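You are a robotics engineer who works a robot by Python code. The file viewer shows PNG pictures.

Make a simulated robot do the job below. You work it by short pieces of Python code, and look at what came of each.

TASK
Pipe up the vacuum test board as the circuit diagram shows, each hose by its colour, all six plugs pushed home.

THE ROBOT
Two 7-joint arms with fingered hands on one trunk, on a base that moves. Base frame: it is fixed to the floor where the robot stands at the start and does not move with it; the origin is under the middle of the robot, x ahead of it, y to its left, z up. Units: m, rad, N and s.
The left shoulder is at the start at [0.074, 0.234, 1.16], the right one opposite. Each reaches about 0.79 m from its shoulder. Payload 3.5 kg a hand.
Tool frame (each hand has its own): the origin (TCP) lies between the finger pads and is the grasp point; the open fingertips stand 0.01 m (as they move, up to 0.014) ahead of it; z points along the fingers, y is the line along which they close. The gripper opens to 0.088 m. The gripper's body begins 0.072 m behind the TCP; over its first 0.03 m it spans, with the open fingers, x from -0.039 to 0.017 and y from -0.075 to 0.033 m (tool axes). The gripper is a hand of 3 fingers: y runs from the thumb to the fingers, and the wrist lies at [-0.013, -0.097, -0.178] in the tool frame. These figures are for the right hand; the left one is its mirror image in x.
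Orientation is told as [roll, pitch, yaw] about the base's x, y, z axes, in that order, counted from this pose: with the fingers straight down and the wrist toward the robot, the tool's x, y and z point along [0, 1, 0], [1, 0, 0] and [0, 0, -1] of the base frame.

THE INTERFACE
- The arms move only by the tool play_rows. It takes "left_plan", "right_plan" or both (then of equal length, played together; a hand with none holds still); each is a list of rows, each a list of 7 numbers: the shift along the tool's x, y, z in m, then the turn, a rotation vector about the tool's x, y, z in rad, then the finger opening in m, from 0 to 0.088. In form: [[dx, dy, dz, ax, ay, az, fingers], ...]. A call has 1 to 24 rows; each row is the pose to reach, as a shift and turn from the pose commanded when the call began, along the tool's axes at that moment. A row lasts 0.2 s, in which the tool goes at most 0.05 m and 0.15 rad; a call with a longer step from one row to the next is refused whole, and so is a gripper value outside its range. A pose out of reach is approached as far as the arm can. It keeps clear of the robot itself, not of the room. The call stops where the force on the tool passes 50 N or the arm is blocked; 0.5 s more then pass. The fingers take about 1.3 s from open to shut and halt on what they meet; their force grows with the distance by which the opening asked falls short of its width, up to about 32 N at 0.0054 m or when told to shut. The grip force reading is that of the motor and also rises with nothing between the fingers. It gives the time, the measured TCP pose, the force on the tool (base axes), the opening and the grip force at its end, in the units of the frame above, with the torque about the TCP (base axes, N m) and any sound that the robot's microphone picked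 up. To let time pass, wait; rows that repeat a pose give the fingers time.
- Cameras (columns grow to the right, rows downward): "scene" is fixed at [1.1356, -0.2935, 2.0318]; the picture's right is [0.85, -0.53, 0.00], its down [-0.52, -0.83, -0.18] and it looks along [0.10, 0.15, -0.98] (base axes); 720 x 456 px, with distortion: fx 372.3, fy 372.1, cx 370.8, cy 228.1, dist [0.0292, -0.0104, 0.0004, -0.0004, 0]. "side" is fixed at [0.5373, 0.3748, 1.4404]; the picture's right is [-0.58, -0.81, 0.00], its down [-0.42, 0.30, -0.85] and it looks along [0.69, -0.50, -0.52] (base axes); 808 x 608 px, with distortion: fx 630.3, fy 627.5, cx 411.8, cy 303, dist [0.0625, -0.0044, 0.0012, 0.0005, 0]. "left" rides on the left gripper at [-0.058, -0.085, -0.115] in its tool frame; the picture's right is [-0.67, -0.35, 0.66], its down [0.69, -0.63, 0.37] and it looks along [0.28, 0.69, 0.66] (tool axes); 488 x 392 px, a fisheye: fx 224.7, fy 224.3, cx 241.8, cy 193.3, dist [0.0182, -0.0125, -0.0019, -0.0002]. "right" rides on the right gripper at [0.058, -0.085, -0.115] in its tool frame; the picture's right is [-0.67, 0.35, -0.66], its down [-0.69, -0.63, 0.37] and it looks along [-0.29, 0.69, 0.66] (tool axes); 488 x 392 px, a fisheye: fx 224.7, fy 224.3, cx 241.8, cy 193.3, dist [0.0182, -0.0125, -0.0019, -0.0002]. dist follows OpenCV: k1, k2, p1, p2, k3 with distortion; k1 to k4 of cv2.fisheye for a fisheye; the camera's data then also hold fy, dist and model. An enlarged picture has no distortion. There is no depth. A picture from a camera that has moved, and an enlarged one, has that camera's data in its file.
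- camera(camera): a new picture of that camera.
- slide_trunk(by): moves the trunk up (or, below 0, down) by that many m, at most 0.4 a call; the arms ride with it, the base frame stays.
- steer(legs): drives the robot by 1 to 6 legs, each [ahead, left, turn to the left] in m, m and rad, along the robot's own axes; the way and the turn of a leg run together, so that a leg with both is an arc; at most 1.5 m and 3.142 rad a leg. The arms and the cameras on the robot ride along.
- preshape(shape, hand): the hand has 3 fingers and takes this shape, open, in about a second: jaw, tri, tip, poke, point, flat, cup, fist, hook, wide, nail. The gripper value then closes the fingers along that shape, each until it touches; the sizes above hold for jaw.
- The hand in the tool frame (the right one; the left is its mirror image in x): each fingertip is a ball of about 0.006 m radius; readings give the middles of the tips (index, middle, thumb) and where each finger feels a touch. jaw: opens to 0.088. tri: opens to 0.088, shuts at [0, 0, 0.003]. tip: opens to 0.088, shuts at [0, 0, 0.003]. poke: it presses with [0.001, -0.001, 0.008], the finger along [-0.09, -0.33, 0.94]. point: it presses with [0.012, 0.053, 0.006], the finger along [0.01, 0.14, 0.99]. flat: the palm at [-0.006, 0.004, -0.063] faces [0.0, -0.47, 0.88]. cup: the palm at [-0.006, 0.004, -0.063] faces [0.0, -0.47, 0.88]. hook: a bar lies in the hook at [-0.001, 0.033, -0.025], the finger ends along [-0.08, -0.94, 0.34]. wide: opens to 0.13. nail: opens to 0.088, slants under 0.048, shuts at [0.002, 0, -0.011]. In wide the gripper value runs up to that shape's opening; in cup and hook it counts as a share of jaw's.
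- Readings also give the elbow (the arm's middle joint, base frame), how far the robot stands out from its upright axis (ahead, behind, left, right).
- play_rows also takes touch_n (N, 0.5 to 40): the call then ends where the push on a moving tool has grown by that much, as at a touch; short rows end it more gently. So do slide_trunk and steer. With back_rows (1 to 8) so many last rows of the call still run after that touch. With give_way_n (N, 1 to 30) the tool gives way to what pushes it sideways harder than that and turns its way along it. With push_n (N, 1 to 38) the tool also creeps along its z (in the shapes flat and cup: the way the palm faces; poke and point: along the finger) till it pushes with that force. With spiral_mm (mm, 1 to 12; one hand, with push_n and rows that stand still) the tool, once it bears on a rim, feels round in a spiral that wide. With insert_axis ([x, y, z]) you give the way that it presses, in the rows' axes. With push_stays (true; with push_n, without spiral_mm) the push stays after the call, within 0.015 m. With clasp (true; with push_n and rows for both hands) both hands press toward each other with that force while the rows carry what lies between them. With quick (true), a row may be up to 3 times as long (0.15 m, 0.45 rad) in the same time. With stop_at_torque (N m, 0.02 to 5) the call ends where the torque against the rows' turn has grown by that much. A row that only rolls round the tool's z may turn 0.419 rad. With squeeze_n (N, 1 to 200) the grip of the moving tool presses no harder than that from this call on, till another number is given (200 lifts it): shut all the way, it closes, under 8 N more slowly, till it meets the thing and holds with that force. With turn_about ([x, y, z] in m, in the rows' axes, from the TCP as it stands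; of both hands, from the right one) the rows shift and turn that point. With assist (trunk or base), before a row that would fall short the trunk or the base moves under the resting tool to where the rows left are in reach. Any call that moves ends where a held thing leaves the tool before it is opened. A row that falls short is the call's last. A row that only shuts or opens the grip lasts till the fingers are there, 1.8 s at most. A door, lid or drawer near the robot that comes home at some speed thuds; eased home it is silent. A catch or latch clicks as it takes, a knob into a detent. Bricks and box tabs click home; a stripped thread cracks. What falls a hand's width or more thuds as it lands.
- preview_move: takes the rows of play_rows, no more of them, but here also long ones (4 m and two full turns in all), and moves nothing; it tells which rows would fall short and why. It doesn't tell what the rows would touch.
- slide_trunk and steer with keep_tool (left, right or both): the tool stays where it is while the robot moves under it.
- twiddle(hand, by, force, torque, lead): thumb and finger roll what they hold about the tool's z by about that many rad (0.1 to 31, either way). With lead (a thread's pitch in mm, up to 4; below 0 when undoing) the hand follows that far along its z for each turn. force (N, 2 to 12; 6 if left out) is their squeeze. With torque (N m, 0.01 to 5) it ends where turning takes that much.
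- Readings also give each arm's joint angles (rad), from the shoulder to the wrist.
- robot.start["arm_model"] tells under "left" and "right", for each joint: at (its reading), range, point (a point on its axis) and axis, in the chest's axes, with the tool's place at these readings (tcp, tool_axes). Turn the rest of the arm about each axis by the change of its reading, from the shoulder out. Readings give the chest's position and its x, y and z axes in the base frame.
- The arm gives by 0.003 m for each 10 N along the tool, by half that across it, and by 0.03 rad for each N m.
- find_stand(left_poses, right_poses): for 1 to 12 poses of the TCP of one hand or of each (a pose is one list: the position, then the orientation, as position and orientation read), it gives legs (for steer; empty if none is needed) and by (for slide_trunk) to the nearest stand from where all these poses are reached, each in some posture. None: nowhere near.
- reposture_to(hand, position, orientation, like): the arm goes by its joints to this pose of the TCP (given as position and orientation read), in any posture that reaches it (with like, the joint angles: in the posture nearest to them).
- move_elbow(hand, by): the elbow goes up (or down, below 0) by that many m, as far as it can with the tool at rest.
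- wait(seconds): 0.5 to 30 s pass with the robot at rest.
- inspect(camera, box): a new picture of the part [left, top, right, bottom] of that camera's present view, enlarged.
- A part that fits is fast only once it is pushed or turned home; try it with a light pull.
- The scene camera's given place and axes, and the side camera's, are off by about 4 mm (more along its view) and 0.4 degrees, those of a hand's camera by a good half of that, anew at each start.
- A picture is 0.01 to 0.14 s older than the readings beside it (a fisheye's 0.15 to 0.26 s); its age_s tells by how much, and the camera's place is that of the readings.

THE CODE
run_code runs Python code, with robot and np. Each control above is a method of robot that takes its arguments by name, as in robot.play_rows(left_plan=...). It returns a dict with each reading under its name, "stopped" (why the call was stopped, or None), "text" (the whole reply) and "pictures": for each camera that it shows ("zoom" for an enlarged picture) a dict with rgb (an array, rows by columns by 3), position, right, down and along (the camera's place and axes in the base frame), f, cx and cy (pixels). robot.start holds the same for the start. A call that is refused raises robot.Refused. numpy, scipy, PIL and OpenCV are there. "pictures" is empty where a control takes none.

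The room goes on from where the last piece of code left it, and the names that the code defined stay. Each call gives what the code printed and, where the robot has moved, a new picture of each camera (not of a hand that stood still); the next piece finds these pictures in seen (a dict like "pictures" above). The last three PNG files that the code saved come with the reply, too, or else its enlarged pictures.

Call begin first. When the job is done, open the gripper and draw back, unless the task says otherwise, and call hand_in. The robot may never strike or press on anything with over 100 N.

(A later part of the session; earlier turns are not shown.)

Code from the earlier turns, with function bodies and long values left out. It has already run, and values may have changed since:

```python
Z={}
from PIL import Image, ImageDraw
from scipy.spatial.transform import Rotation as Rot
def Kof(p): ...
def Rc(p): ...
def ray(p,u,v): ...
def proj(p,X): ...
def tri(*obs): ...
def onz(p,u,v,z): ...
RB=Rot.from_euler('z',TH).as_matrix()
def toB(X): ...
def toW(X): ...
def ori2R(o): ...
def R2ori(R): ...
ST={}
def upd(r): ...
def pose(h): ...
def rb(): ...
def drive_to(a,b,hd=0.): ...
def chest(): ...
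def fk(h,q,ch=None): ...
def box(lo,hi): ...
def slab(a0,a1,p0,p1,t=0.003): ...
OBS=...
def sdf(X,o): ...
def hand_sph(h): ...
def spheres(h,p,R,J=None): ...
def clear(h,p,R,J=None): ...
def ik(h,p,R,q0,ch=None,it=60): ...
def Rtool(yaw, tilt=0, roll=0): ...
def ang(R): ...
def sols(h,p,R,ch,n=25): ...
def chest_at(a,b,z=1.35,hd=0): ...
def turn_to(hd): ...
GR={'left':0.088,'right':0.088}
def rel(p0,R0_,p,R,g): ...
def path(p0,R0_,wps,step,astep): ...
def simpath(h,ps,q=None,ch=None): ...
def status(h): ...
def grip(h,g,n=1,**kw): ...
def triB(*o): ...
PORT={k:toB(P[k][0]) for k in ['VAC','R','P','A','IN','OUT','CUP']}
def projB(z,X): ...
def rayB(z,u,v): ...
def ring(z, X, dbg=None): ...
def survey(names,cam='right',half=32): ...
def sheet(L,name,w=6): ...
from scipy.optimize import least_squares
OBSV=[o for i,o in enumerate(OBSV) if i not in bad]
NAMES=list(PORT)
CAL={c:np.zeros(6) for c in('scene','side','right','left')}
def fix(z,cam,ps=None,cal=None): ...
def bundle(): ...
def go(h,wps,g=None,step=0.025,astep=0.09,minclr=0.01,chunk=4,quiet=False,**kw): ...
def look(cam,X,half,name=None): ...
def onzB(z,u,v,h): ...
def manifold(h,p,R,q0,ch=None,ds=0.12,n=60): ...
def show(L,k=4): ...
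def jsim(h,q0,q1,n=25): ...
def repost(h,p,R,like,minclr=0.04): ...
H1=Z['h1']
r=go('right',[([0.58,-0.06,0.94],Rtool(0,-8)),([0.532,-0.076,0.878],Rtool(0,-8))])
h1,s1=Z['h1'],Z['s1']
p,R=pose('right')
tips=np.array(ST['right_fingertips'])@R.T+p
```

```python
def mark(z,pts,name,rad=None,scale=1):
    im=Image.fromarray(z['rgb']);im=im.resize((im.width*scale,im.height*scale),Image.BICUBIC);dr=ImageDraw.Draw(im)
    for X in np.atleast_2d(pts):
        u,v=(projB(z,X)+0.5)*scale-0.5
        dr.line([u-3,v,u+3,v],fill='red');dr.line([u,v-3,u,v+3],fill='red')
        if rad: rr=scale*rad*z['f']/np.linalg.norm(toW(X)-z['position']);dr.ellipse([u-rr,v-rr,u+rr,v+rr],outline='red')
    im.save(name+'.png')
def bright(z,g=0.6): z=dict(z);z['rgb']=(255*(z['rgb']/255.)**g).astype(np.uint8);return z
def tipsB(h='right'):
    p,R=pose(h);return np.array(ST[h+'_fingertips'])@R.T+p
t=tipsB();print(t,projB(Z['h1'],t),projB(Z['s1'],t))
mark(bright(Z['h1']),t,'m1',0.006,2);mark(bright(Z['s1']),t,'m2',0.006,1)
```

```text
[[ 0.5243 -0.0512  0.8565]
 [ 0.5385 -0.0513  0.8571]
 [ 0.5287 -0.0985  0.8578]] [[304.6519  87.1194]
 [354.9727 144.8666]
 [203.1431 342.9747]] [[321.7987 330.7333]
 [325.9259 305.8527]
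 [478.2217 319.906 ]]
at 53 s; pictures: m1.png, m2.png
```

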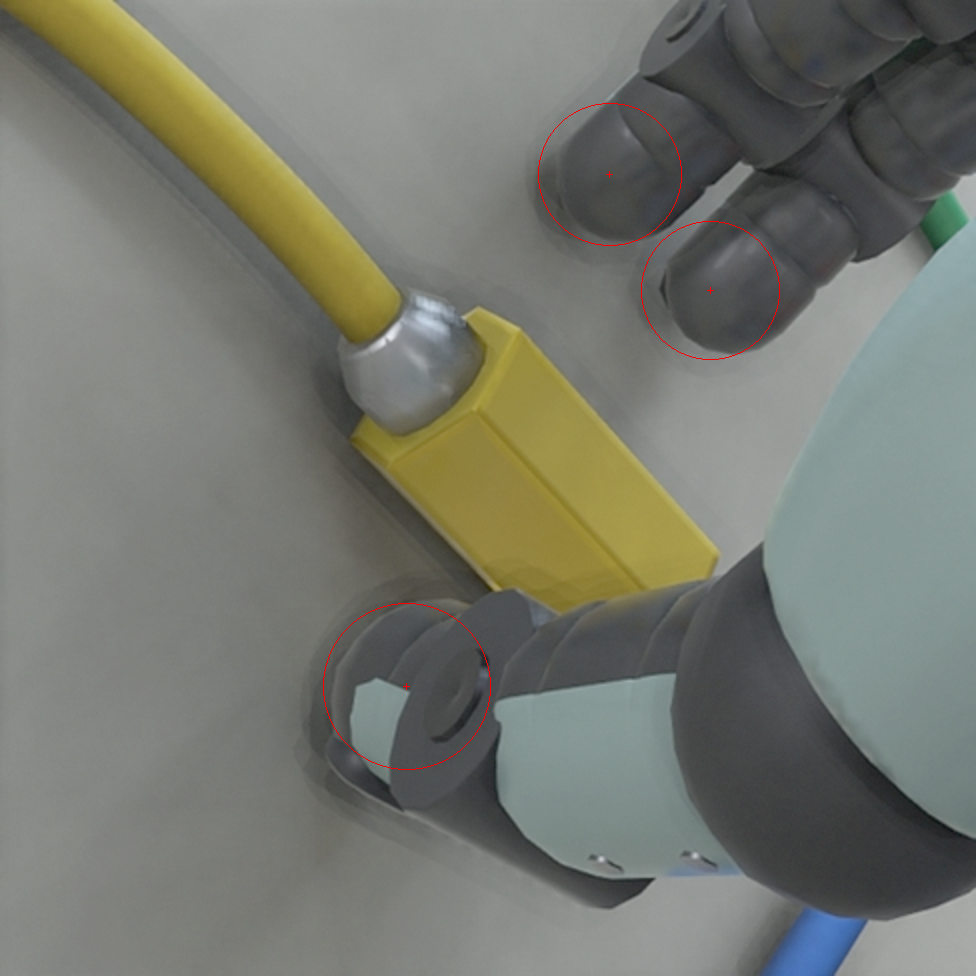

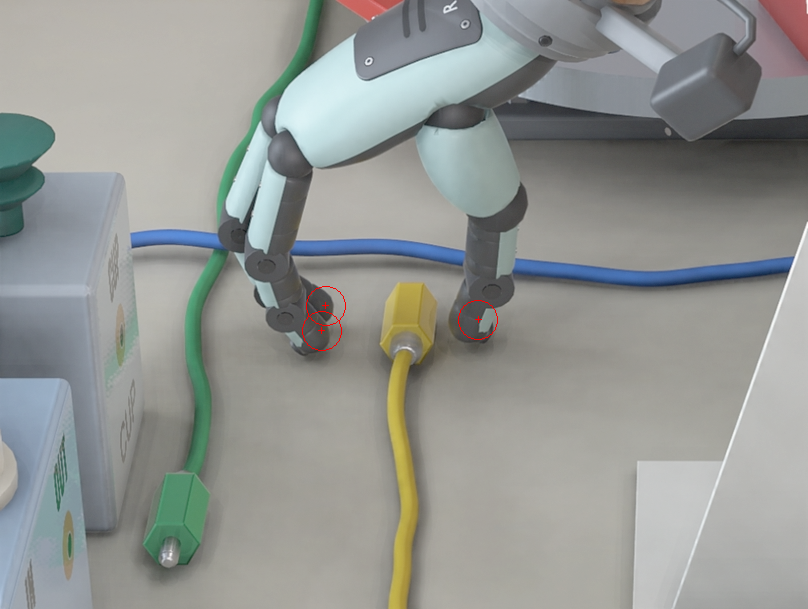

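```python
def unfix(z,cam,ps=None):
    c=CAL[cam];F=np.eye(3) if cam in('scene','side') else RB@(ps if ps is not None else pose(cam))[1]
    dR=Rot.from_rotvec(F@c[3:]).as_matrix().T;z={a:b for a,b in z.items() if a!='rgb'};z['position']=z['position']-F@c[:3]
    for k in('right','down','along'): z[k]=dR@z[k]
    return z
KN=[]
t=tipsB();hr=unfix(Z['h1'],'right');sr=unfix(Z['s1'],'side')
for X,uv in zip(t,[(308,88),(362,144),(207,343)]): KN.append(dict(cam='right',z=hr,uv=uv,pose=pose('right'),X=X,s=0.0007))
for X,uv in zip(t,[(311,332),(315,305),(470,322)]): KN.append(dict(cam='side',z=sr,uv=uv,pose=None,X=X,s=0.001))
DBG=[];survey(['CUP','OUT'])
FE=[[('right',hr,pose('right'),(239,205)),('side',sr,None,(418,323))],[('right',hr,pose('right'),(259,165)),('side',sr,None,(396,323))]]
def bundle():
    def unpack(x):
        pts={k:np.array([x[i],x[7]+x[8]*(x[i]-0.23),x[9]]) for i,k in enumerate(NAMES)}
        return pts,dict(scene=x[10:16],side=x[16:22],right=x[22:28])
    def err(z,cam,ps,uv,X,cal):
        oo,d=rayB(fix(z,cam,ps,cal[cam]),*uv);v=X-oo;return v-d*(v@d),np.linalg.norm(v)
    def res(x):
        pts,cal=unpack(x);r=[]
        for o in OBSV:
            e,L=err(o['z'],o['cam'],o['pose'],o['uv'],pts[o['k']],cal);r+=list(e/(0.0003+(0.002*L if o['cam']=='right' else 0)))
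        for o in KN: r+=list(err(o['z'],o['cam'],o['pose'],o['uv'],o['X'],cal)[0]/o['s'])
        for i,f in enumerate(FE):
            for cam,z,ps,uv in f: r+=list(err(z,cam,ps,uv,np.r_[x[28+2*i:30+2*i],0.8639],cal)[0]/0.0008)
        for c,s in(('scene',1),('side',1),('right',.55)): r+=list(cal[c][:3]/(0.004*s))+list(cal[c][3:]/(0.007*s))
        return np.array(r)
    x0=np.r_[[PORT[k][0] for k in NAMES],0,0,0.89,np.zeros(18),[0.515,-0.08]*len(FE)]
    s=least_squares(res,x0,x_scale=0.001);pts,cal=unpack(s.x);sd_=np.sqrt(np.diag(np.linalg.inv(s.jac.T@s.jac)))
    print('cost',s.cost,len(s.fun));print(pts);print(cal);print('sd',sd_[:10],sd_[22:28]);print(np.round(np.linalg.norm(s.fun.reshape(-1,3),axis=1),1),s.x[28:])
    PORT.update(pts);CAL.update(cal)
bundle();ZT=0.850
```

```text
CUP [ 0.46   -0.0015  0.8926] [0.0182 0.0182] 1.0 True
cost 12.771403400055258 117
{'VAC': array([-0.0026, -0.0037,  0.8948]), 'R': array([ 0.0873, -0.0038,  0.8948]), 'P': array([ 0.1375, -0.0038,  0.8948]), 'A': array([ 0.1875, -0.0038,  0.8948]), 'IN': array([ 0.2953, -0.0038,  0.8948]), 'OUT': array([ 0.3494, -0.0039,  0.8948]), 'CUP': array([ 0.4573, -0.0039,  0.8948])}
{'scene': array([-0.0008,  0.0008, -0.0023,  0.0003,  0.0037,  0.0021]), 'side': array([-0.0004, -0.0006,  0.0009, -0.0024,  0.0003, -0.0005]), 'right': array([ 0.0009,  0.0004, -0.0006,  0.0005, -0.0001,  0.0001])}
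sd [0.0012 0.001  0.0009 0.0008 0.0006 0.0005 0.0005 0.0007 0.0024 0.0006] [0.0006 0.0005 0.0007 0.0024 0.0031 0.0027]
[2.8 2.  0.1 0.1 0.1 0.1 0.  0.1 0.3 0.2 0.1 0.1 0.1 0.2 0.4 0.3 0.2 0.2 0.2 0.4 0.8 0.5 2.7 0.6 0.6 0.8 0.6 1.1 0.2 0.2 0.4 0.4 0.3 0.6 0.6 0.3 0.4
 0.5 0.1] [ 0.5181 -0.0838  0.5178 -0.0769]
at 53 s; pictures: 147_zoom.png
```

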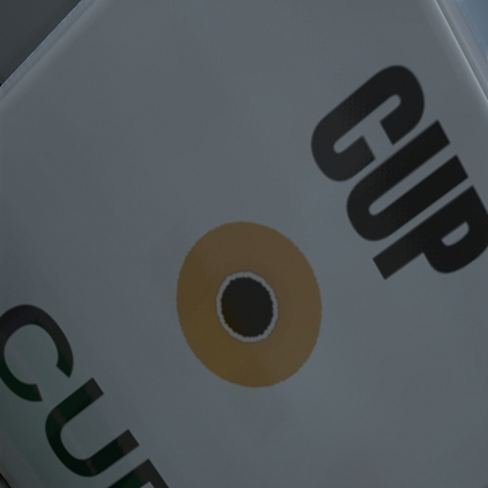

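```python
def fine(h,p,R,tol=0.0005,n=3):
    for i in range(n):
        p0,R0_=pose(h)
        if np.linalg.norm(p0-p)<tol and np.linalg.norm(Rot.from_matrix(R0_.T@R).as_rotvec())<0.008: break
        assert np.linalg.norm(p0-p)<0.02
        row=rel(p0,R0_,np.array(p),R,GR[h]);upd(robot.play_rows(**{h+'_plan':[row]}))
    status(h)
go('right',[([0.528,-0.0745,0.863],Rtool(0,-8)),([0.528,-0.080,0.863],Rtool(0,-8))],step=0.004)
fine('right',np.array([0.528,-0.0803,0.8612]),Rtool(0,-8))
grip('right',0.02);r=grip('right',0.0,squeeze_n=25);print(r['text'])
look('right',[0.531,-0.08,0.857],50,'h1');look('side',[0.531,-0.08,0.86],50,'s1')
```

```text
right p [ 0.5287 -0.0818  0.8637] ang [-0.09 -7.79  0.  ] w 0.034 gf 0.0 F [ 0.5 -0.6 -0.1] clr (0.021, 'chart', 'fore0') q [-0.45  0.68  0.    1.8   0.35 -1.19  1.35] stop None
  least clearance (0.021, 'chart', 'fore0')
right p [ 0.5284 -0.0796  0.8606] ang [-0.09 -7.68  0.06] w 0.0342 gf 0.1 F [0.6 0.5 0.8] clr (0.022, 'chart', 'fore0') q [-0.45  0.68 -0.    1.79  0.34 -1.18  1.35] stop None
right p [ 0.5293 -0.0797  0.8618] ang [-0.09 -7.79  0.  ] w 0.0179 gf 0.0 F [-0.1  1.   2. ] clr (0.021, 'chart', 'fore0') q [-0.45  0.68  0.    1.79  0.34 -1.18  1.35] stop None
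[[0.0038, 0.0144, 0.0025], [-0.0084, 0.0121, 0.0013], [0.0008, -0.0094, 0.0015]] ['right_touch: [[0.0051, 0.0103, 0.0052], [-0.0087, 0.0084, 0.0034], [0.0005, -0.0049, 0.0038]]']
right p [ 0.5295 -0.0808  0.8613] ang [-0.09 -7.79  0.06] w 0.0136 gf 10.0 F [-0.6  1.   3.5] clr (0.021, 'chart', 'fore0') q [-0.45  0.68 -0.    1.79  0.34 -1.18  1.35] stop None
[[0.0048, 0.013, 0.0027], [-0.0097, 0.0125, 0.0032], [0.0001, -0.0102, 0.0022]] ['right_touch: [[0.0043, 0.0101, 0.0035], [-0.0091, 0.009, 0.0048], [0.001, -0.0056, 0.0041]]']
time: 57.9
left_position: [0.636, 0.0072, 1.3549]
left_orientation: [-0.005, -0.001, 1.738]
left_force: [0.3, -0.4, 0.0]
left_mean force: [-0.01, -0.1, -0.54]
left_torque: [0.0, -0.01, 0.01]
left_gripper_width: 0.0878
left_grip_force: 0.1
left_shape: jaw
left_fingertips: [[-0.0056, 0.0493, 0.0017], [0.0092, 0.0493, 0.0032], [-0.0003, -0.0498, 0.0013]]
left_joint angles: [1.597, 1.19, -1.086, 1.747, 1.881, -1.719, 1.457]
left_elbow: [0.4612, -0.3063, 1.4521]
right_position: [1.4033, -0.148, 0.8613]
right_orientation: [-0.136, 0.001, 0.947]
right_force: [0.1, 1.2, 3.5]
right_mean force: [0.56, 0.21, 1.91]
right_torque: [-0.05, -0.01, 0.01]
right_gripper_width: 0.0136
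right_grip_force: 10.0
right_shape: jaw
right_fingertips: [[0.0048, 0.013, 0.0027], [-0.0097, 0.0125, 0.0032], [0.0001, -0.0102, 0.0022]]
right_touch: [[0.0043, 0.0101, 0.0035], [-0.0091, 0.009, 0.0048], [0.001, -0.0056, 0.0041]]
right_joint angles: [-0.449, 0.679, -0.002, 1.791, 0.34, -1.182, 1.346]
right_elbow: [1.3671, -0.4898, 1.1354]
right joints allow a turn about the tool's z of: [2.618, -1.047]
trunk travel left (down, up): [-0.426, 0.028]
robot x, y, heading: [0.9318, -0.4678, 1.734]
stands out: [0.582, 0.243, 0.502, 0.56]
chest position: [0.9377, -0.4967, 1.3527]
chest axes: [[-0.1666, 0.986, -0.0037], [-0.986, -0.1666, 0.0002], [-0.0004, 0.0037, 1.0]]
at 58 s; pictures: scene, right, side, h1.png, s1.png
```

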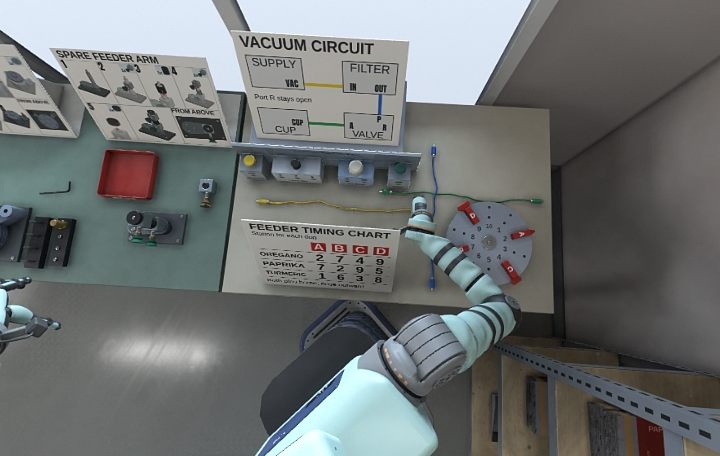

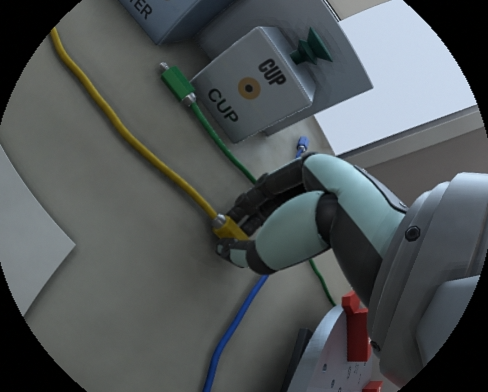

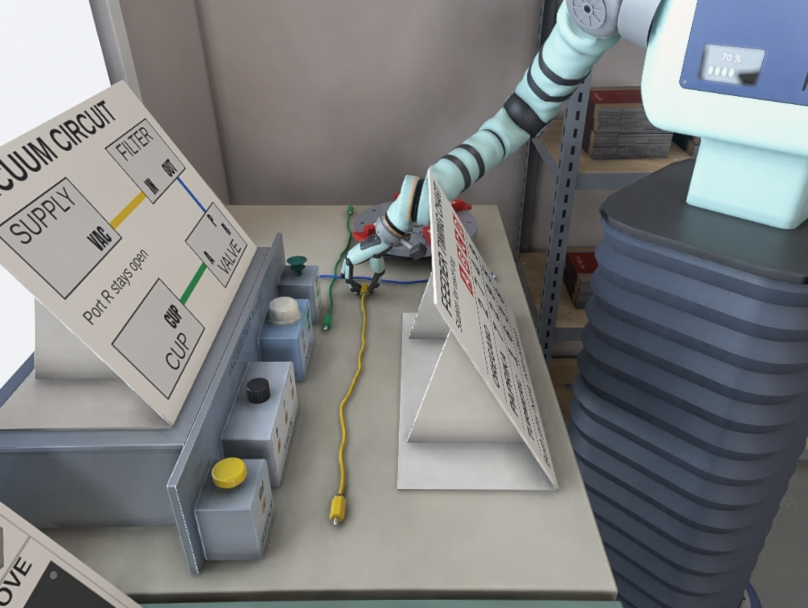

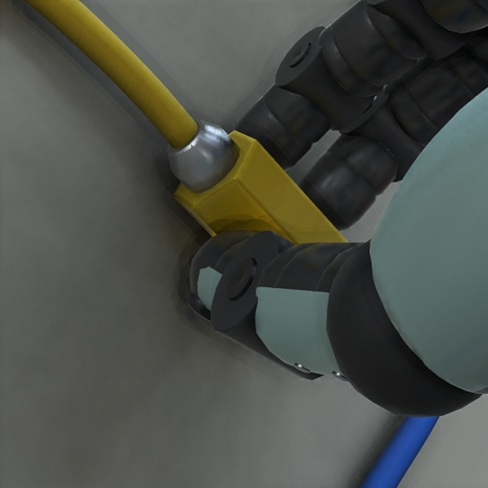

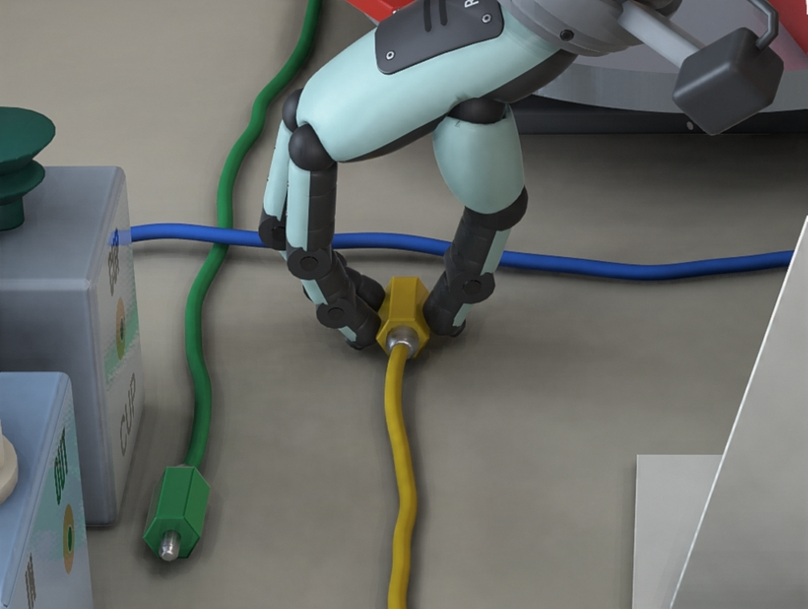

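```python
r=go('right',[([0.529,-0.080,0.895],Rtool(0,-8))],step=0.008,chunk=8);print(ST['right_fingertips'],ST.get('right_touch'))
r=grip('right',0.0,n=4,squeeze_n=200)
look('right',pose('right')[0],50,'h1');look('side',pose('right')[0],50,'s1')
```

```text
STOPPED stopped in row 5 (right hand): the held thing left the tool; the commanded pose is now the measured one
right p [ 0.5293 -0.0788  0.8786] ang [-0.09 -7.79  0.06] w 0.0001 gf 0.1 F [-0.4  0.1 -1.2] clr (0.019, 'chart', 'fore0') q [-0.46  0.69  0.03  1.84  0.39 -1.23  1.34] stop stopped in row 5 (right hand): the held thing left the tool; the commanded pose is now the measured one
[[0.0053, 0.0075, 0.004], [-0.0094, 0.0064, 0.0039], [-0.0001, -0.0046, 0.0038]] [[0.0043, 0.0101, 0.0035], [-0.0091, 0.009, 0.0048], [0.001, -0.0056, 0.0041]]
right p [ 0.5294 -0.0789  0.8784] ang [-0.09 -7.79  0.17] w 0.0001 gf 32.6 F [ 0.1 -0.2  0.1] clr (0.019, 'chart', 'fore0') q [-0.46  0.69  0.03  1.84  0.39 -1.23  1.34] stop None
[[0.0051, -0.0003, 0.0022], [-0.0092, 0.0023, 0.0023], [-0.0007, 0.0036, 0.0008]] []
at 60 s; pictures: scene, right, side, h1.png, s1.png
```

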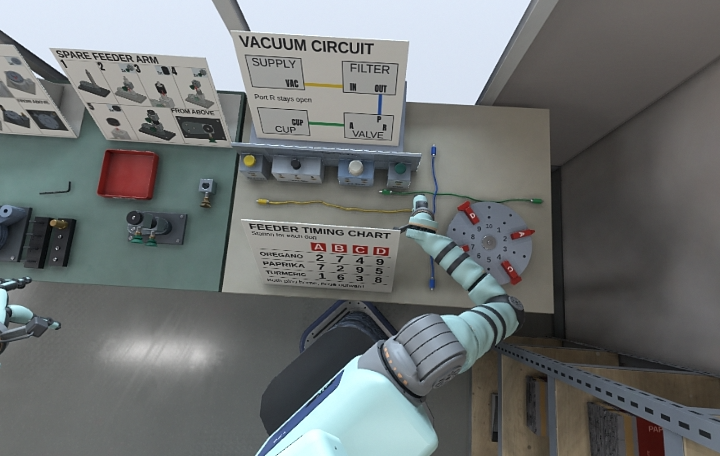

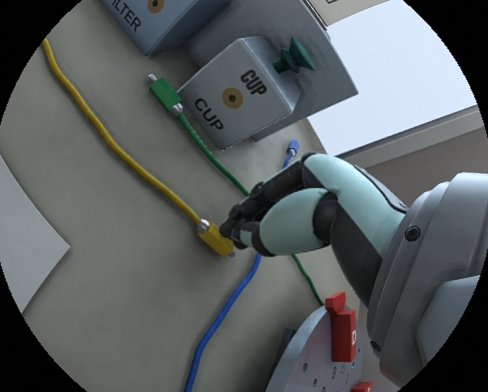

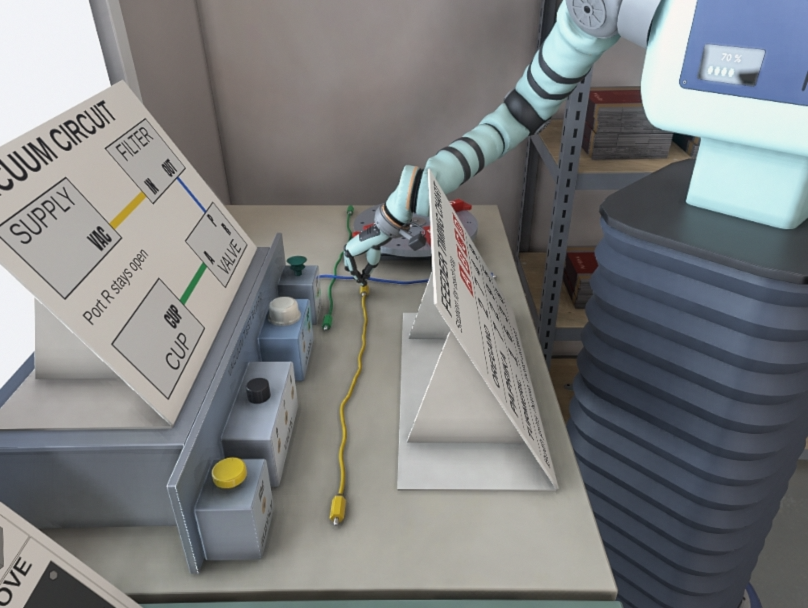

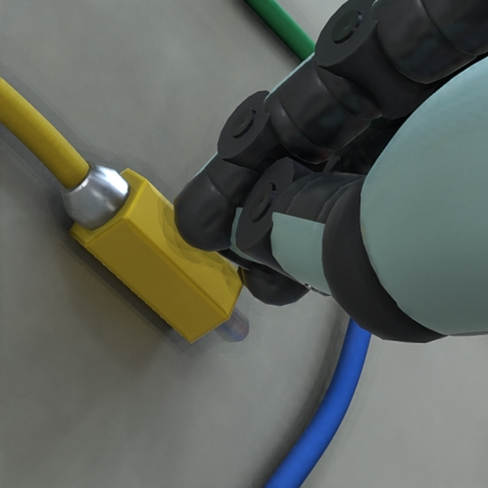

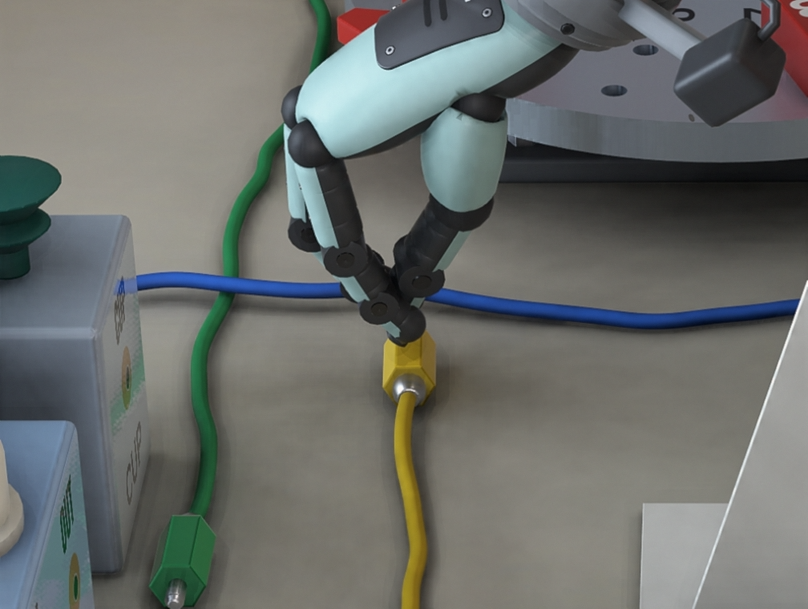

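```python
grip('right',0.032,n=2)
h1=look('right',[0.531,-0.08,0.857],45,'h1');s1=look('side',[0.531,-0.08,0.86],40,'s1')
def hexpts(c,psi,roll=0):
    d=np.array([np.cos(np.radians(psi)),np.sin(np.radians(psi)),0]);n=np.array([-d[1],d[0],0]);up=np.array([0,0,1.])
    return hex3(np.array(c),d,n,up,roll)
def hex3(c,d,n,up,roll=0):
    ring_=[0.008*(np.cos(a)*n+np.sin(a)*up) for a in np.radians(np.arange(6)*60+roll)]
    E=[]
    for i in range(6):
        E+=[(c-0.0133*d+ring_[i],c+0.0133*d+ring_[i]),(c-0.0133*d+ring_[i],c-0.0133*d+ring_[i-1]),(c+0.0133*d+ring_[i],c+0.0133*d+ring_[i-1])]
    E.append((c-0.0205*d,c+0.0233*d));return E
def wire(z,E,name,scale=2,g=0.7):
    im=Image.fromarray(bright(z,g)['rgb']);im=im.resize((im.width*scale,im.height*scale),Image.BICUBIC);dr=ImageDraw.Draw(im)
    for a,b in E:
        uv=(projB(z,np.array([a,b]))+0.5)*scale-0.5;dr.line([tuple(uv[0]),tuple(uv[1])],fill='red')
    im.save(name+'.png')
E=hexpts([0.5312,-0.0803,0.857],0);wire(h1,E,'m1');wire(s1,E,'m2',1)
```

```text
right p [ 0.5294 -0.0789  0.8784] ang [-0.09 -7.79  0.17] w 0.0313 gf 0.1 F [-0.5 -0.2  0. ] clr (0.019, 'chart', 'fore0') q [-0.46  0.69  0.03  1.84  0.39 -1.23  1.34] stop None
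[[0.0053, 0.0221, 0.0039], [-0.0101, 0.0215, 0.0031], [-0.0004, -0.0241, 0.0018]] []
at 62 s; pictures: scene, right, side, s1.png, m1.png, m2.png
```

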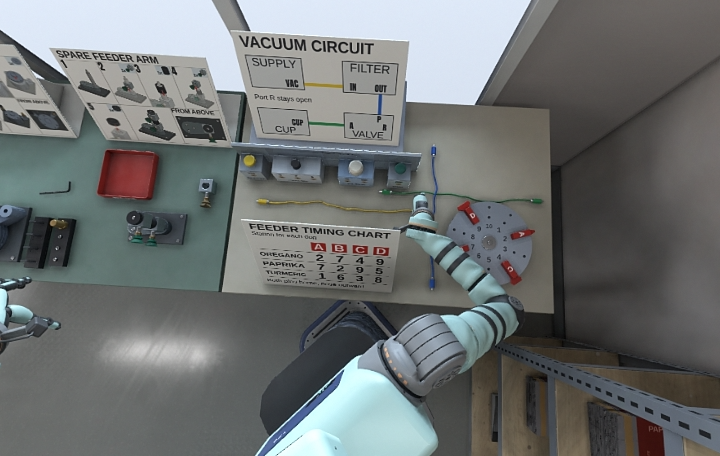

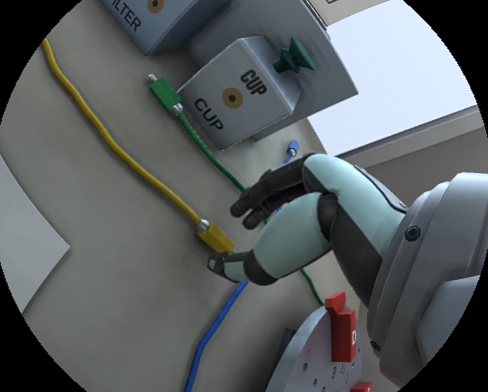

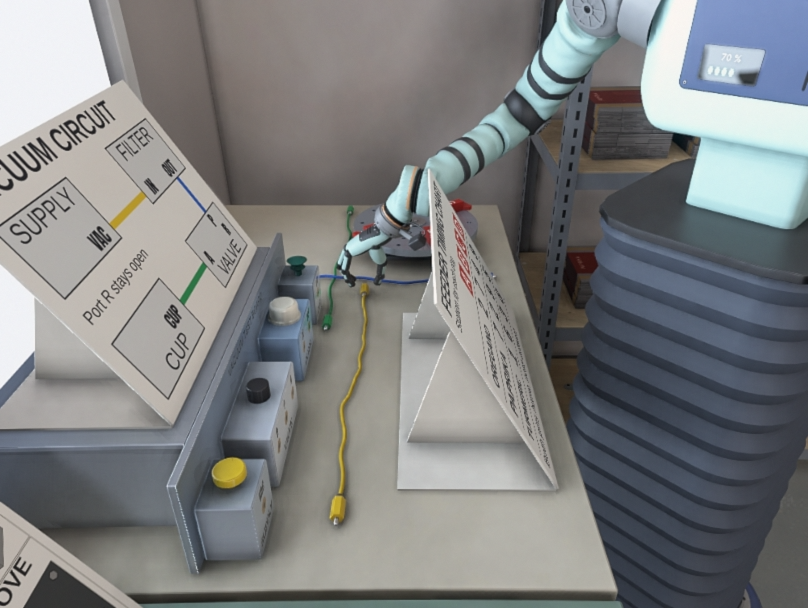

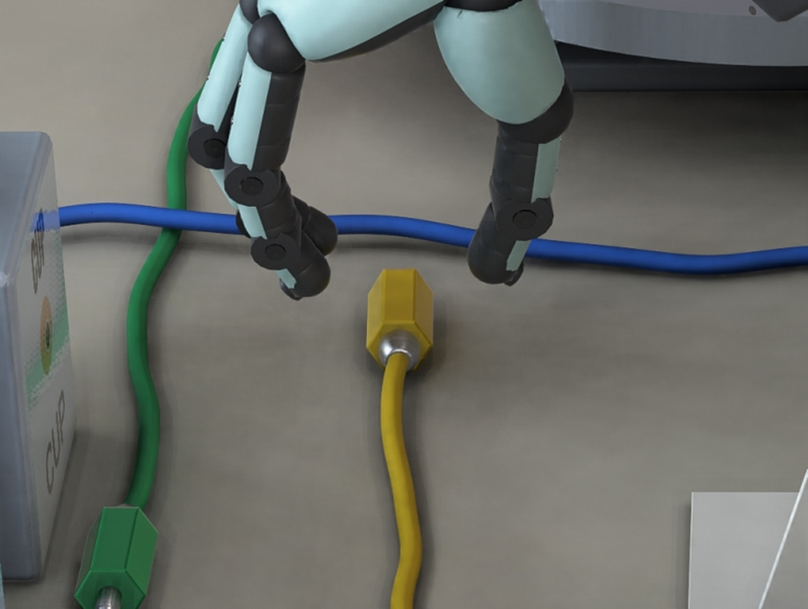

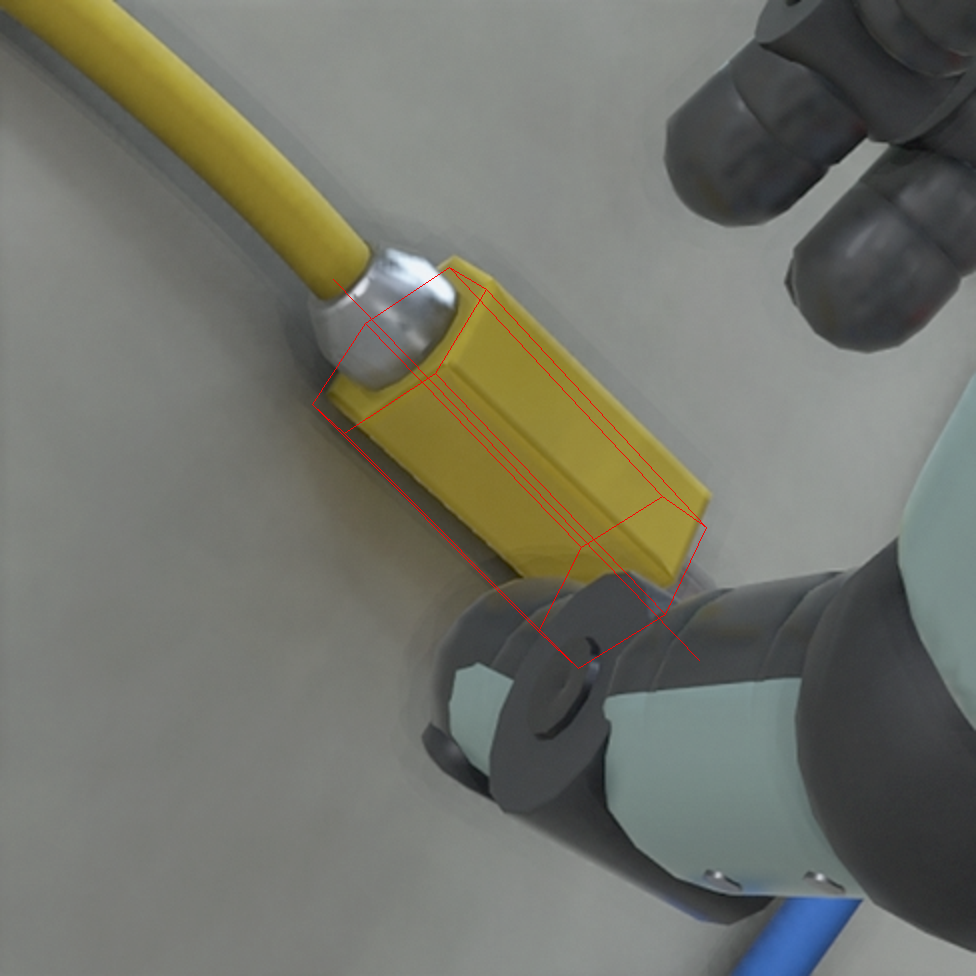

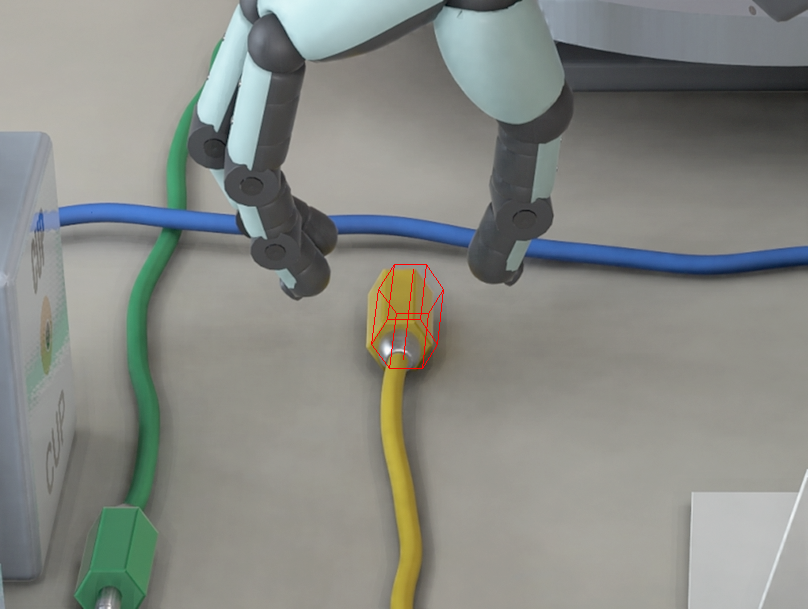

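```python
def play(h,rows,**kw):
    r=upd(robot.play_rows(**{h+'_plan':[[float(x) for x in w] for w in rows]},**kw));GR[h]=rows[-1][6];status(h)
    print('   tips',ST[h+'_fingertips'],'touch',r.get(h+'_touch'),[l for l in r['text'].split('\n') if 'sound' in l or 'click' in l or 'spiral' in l or 'push' in l]);return r
Rg=Rtool(2,-5)
go('right',[([0.528,-0.0787,0.866],Rg)],g=0.026,step=0.005);fine('right',np.array([0.528,-0.0787,0.863]),Rg)
r=play('right',[[0,0,0,0,0,0,0.026]]*6,push_n=4)
r=play('right',[[0,0,0,0,0,0,0.0]]*4,push_n=4,squeeze_n=6)
look('right',pose('right')[0],45,'h1');look('side',pose('right')[0],40,'s1')
```

```text
right p [ 0.5287 -0.0793  0.8654] ang [ 2.09 -5.1  -0.11] w 0.0258 gf 0.1 F [0.5 1.1 0.3] clr (0.031, 'chart', 'fore0') q [-0.48  0.71  0.01  1.8   0.37 -1.1   1.3 ] stop None
  least clearance (0.031, 'chart', 'fore0')
right p [ 0.5278 -0.0789  0.8639] ang [ 2.09 -5.21  0.06] w 0.0274 gf 0.1 F [ 0.   0.1 -0.2] clr (0.029, 'chart', 'fore0') q [-0.47  0.7   0.01  1.8   0.37 -1.1   1.3 ] stop None
right p [ 0.5271 -0.0763  0.86  ] ang [ 2.15 -5.16 -0.34] w 0.0256 gf 0.1 F [0.8 1.6 6.1] clr (0.031, 'chart', 'fore0') q [-0.47  0.7   0.    1.78  0.35 -1.08  1.3 ] stop None
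   tips [[0.0054, 0.0182, 0.0035], [-0.0101, 0.0192, 0.0041], [0.0001, -0.0199, 0.0016]] touch [[0.0098, 0.0197, 0.0097], None, None] []
right p [ 0.5275 -0.078   0.8613] ang [ 2.15 -5.21 -0.11] w 0.0123 gf 5.7 F [0.6 0.7 4.1] clr (0.03, 'chart', 'fore0') q [-0.46  0.7   0.    1.78  0.36 -1.09  1.3 ] stop None
   tips [[0.0054, 0.0097, 0.003], [-0.0087, 0.0108, 0.0035], [0.0002, -0.0139, 0.0021]] touch [[0.0062, 0.007, 0.005], [-0.0086, 0.0064, 0.0046], [0.0001, -0.01, 0.0038]] []
at 68 s; pictures: scene, right, side, h1.png, s1.png
```

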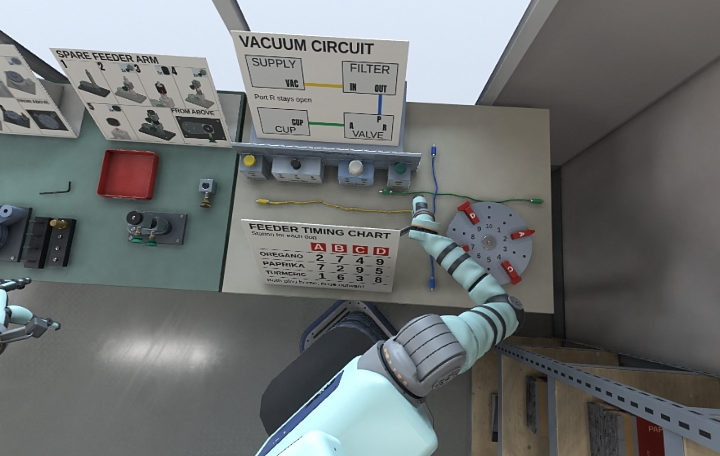

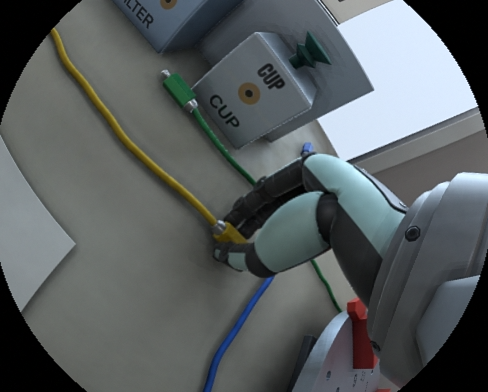

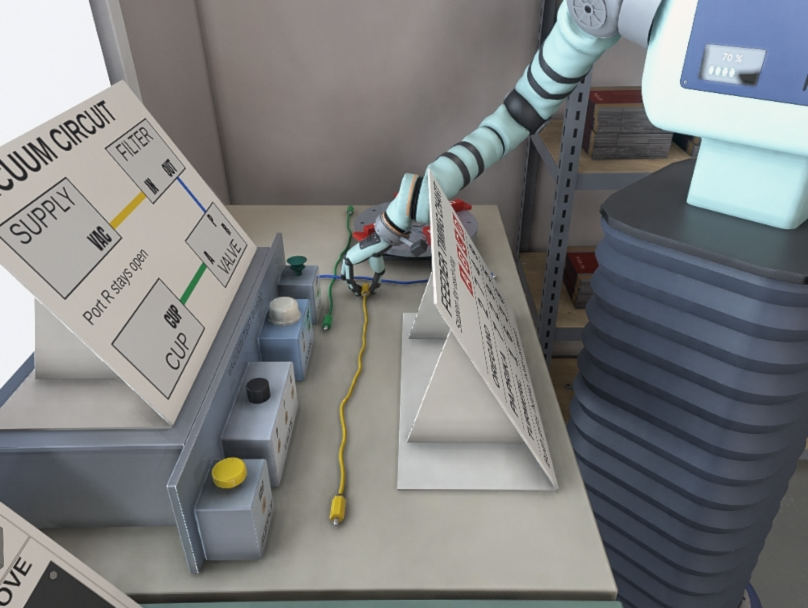

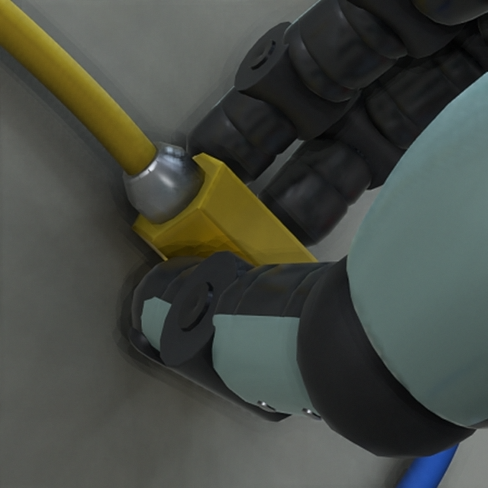

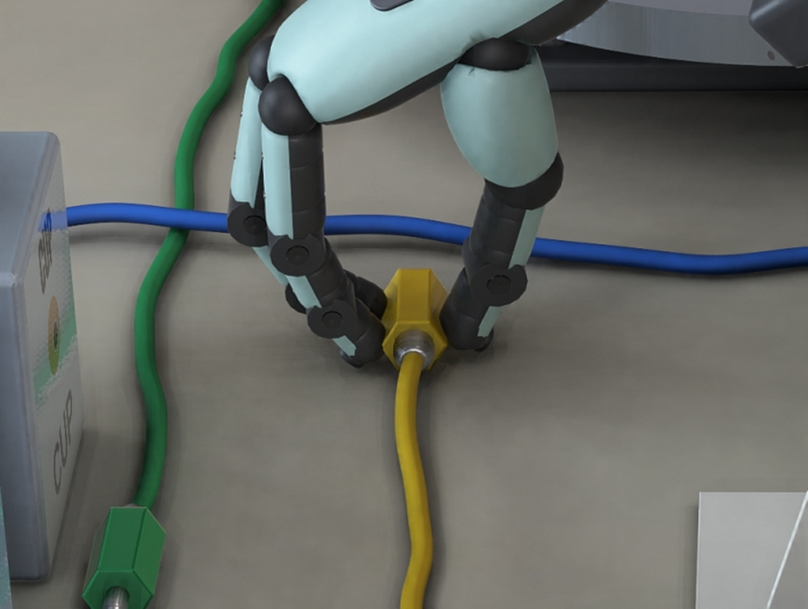

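```python
p,R=pose('right')
r=go('right',[(p+[0,0,0.02],R)],step=0.004,chunk=8);print(ST['right_fingertips'],r and r.get('right_touch'))
look('right',pose('right')[0],45,'h1');look('side',pose('right')[0],40,'s1')
```

```text
right p [ 0.5264 -0.0794  0.8783] ang [ 2.15 -5.21 -0.  ] w 0.0124 gf 6.1 F [-0.2 -0.2 -0.5] clr (0.025, 'chart', 'fore0') q [-0.48  0.71  0.03  1.85  0.4  -1.14  1.3 ] stop None
  least clearance (0.025, 'chart', 'fore0')
[[0.0048, 0.009, 0.0031], [-0.0087, 0.0108, 0.0035], [0.0002, -0.0139, 0.0021]] [[0.0049, 0.0051, 0.0025], [-0.0098, 0.0059, 0.0041], [0.0008, -0.0094, 0.0033]]
at 69 s; pictures: scene, right, side, h1.png, s1.png
```

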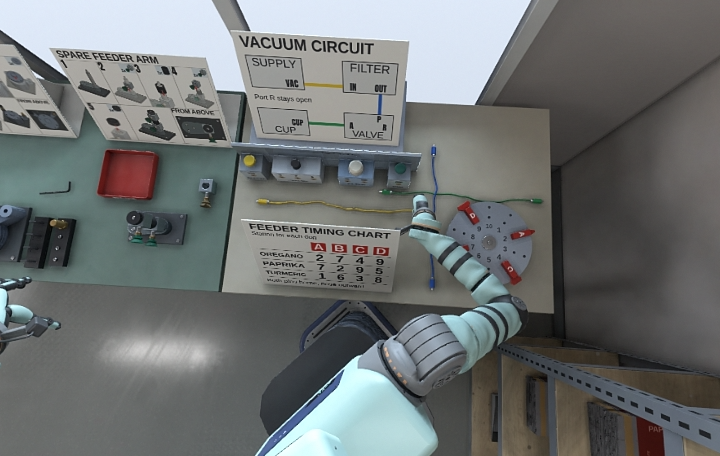

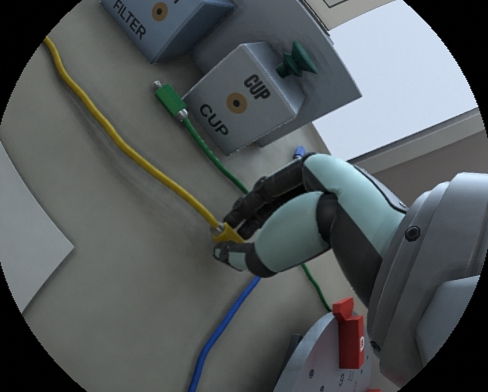

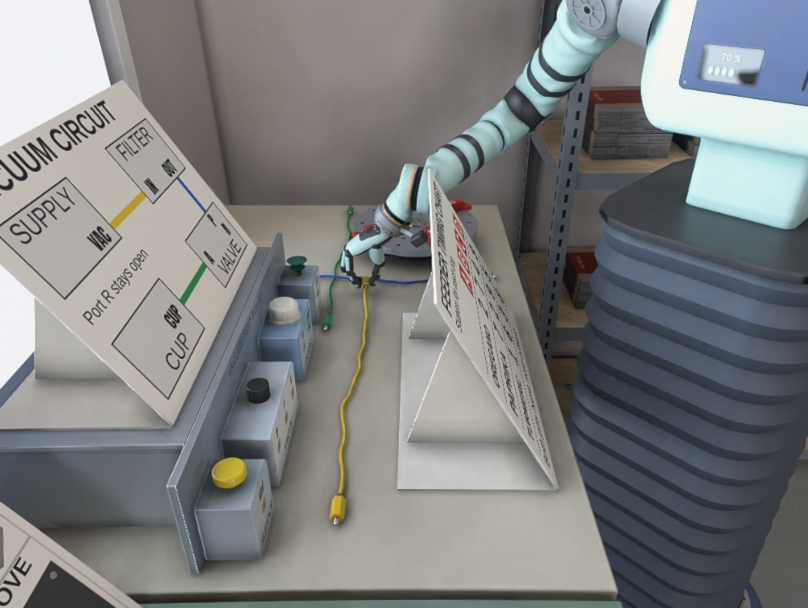

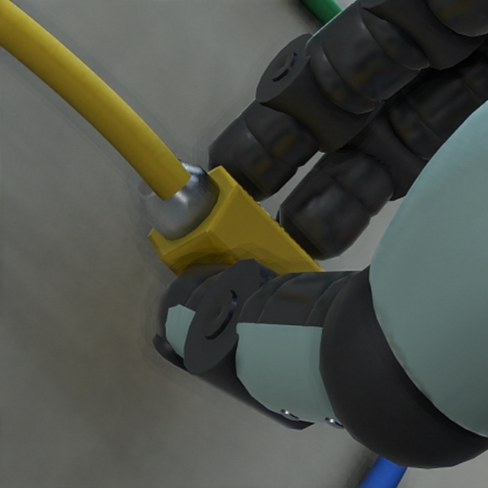

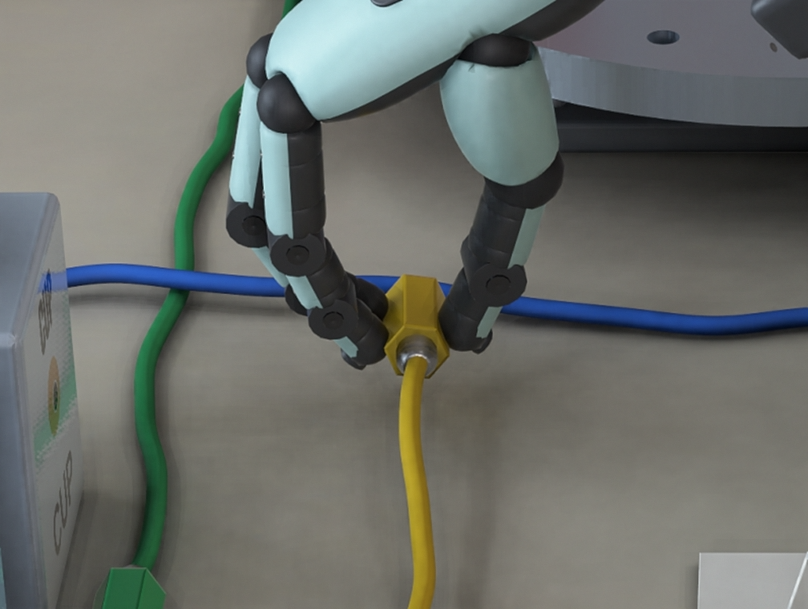

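```python
SV=[]
def snap(name,half=40):
    p,R=pose('right');z=look('side',p+[0,0.008,-0.003],half,name);SV.append((z,(p,R)));return z
r=go('right',[([0.52,-0.07,0.90],Rtool(20,-5)),([0.50,-0.06,0.905],Rtool(55,-5))],step=0.012,astep=0.07);snap('s1')
if r: r=go('right',[([0.47,-0.055,0.905],Rtool(90,-5))],step=0.012,astep=0.07);snap('s2')
look('right',pose('right')[0],45,'h1')
```

```text
right p [ 0.5002 -0.0602  0.9061] ang [54.92 -5.04 -0.29] w 0.011 gf 6.0 F [-0.2 -0.6 -1.2] clr (0.036, 'cup', 'hand8') q [-0.37  1.4  -0.45  1.72  0.78 -0.2   0.49] stop None
  least clearance (0.033, 'cup', 'hand8')
STOPPED stopped in row 4 (right hand): the held thing left the tool; the commanded pose is now the measured one
right p [ 0.4858 -0.0573  0.9062] ang [70.27 -4.81 -0.29] w 0.0001 gf 0.1 F [ 0.3 -0.  -0.4] clr (0.039, 'cup', 'hand8') q [ 0.18  1.57 -1.19  1.65  0.73  0.15  0.4 ] stop stopped in row 4 (right hand): the held thing left the tool; the commanded pose is now the measured one
at 76 s; pictures: scene, right, side, s1.png, s2.png, h1.png
```

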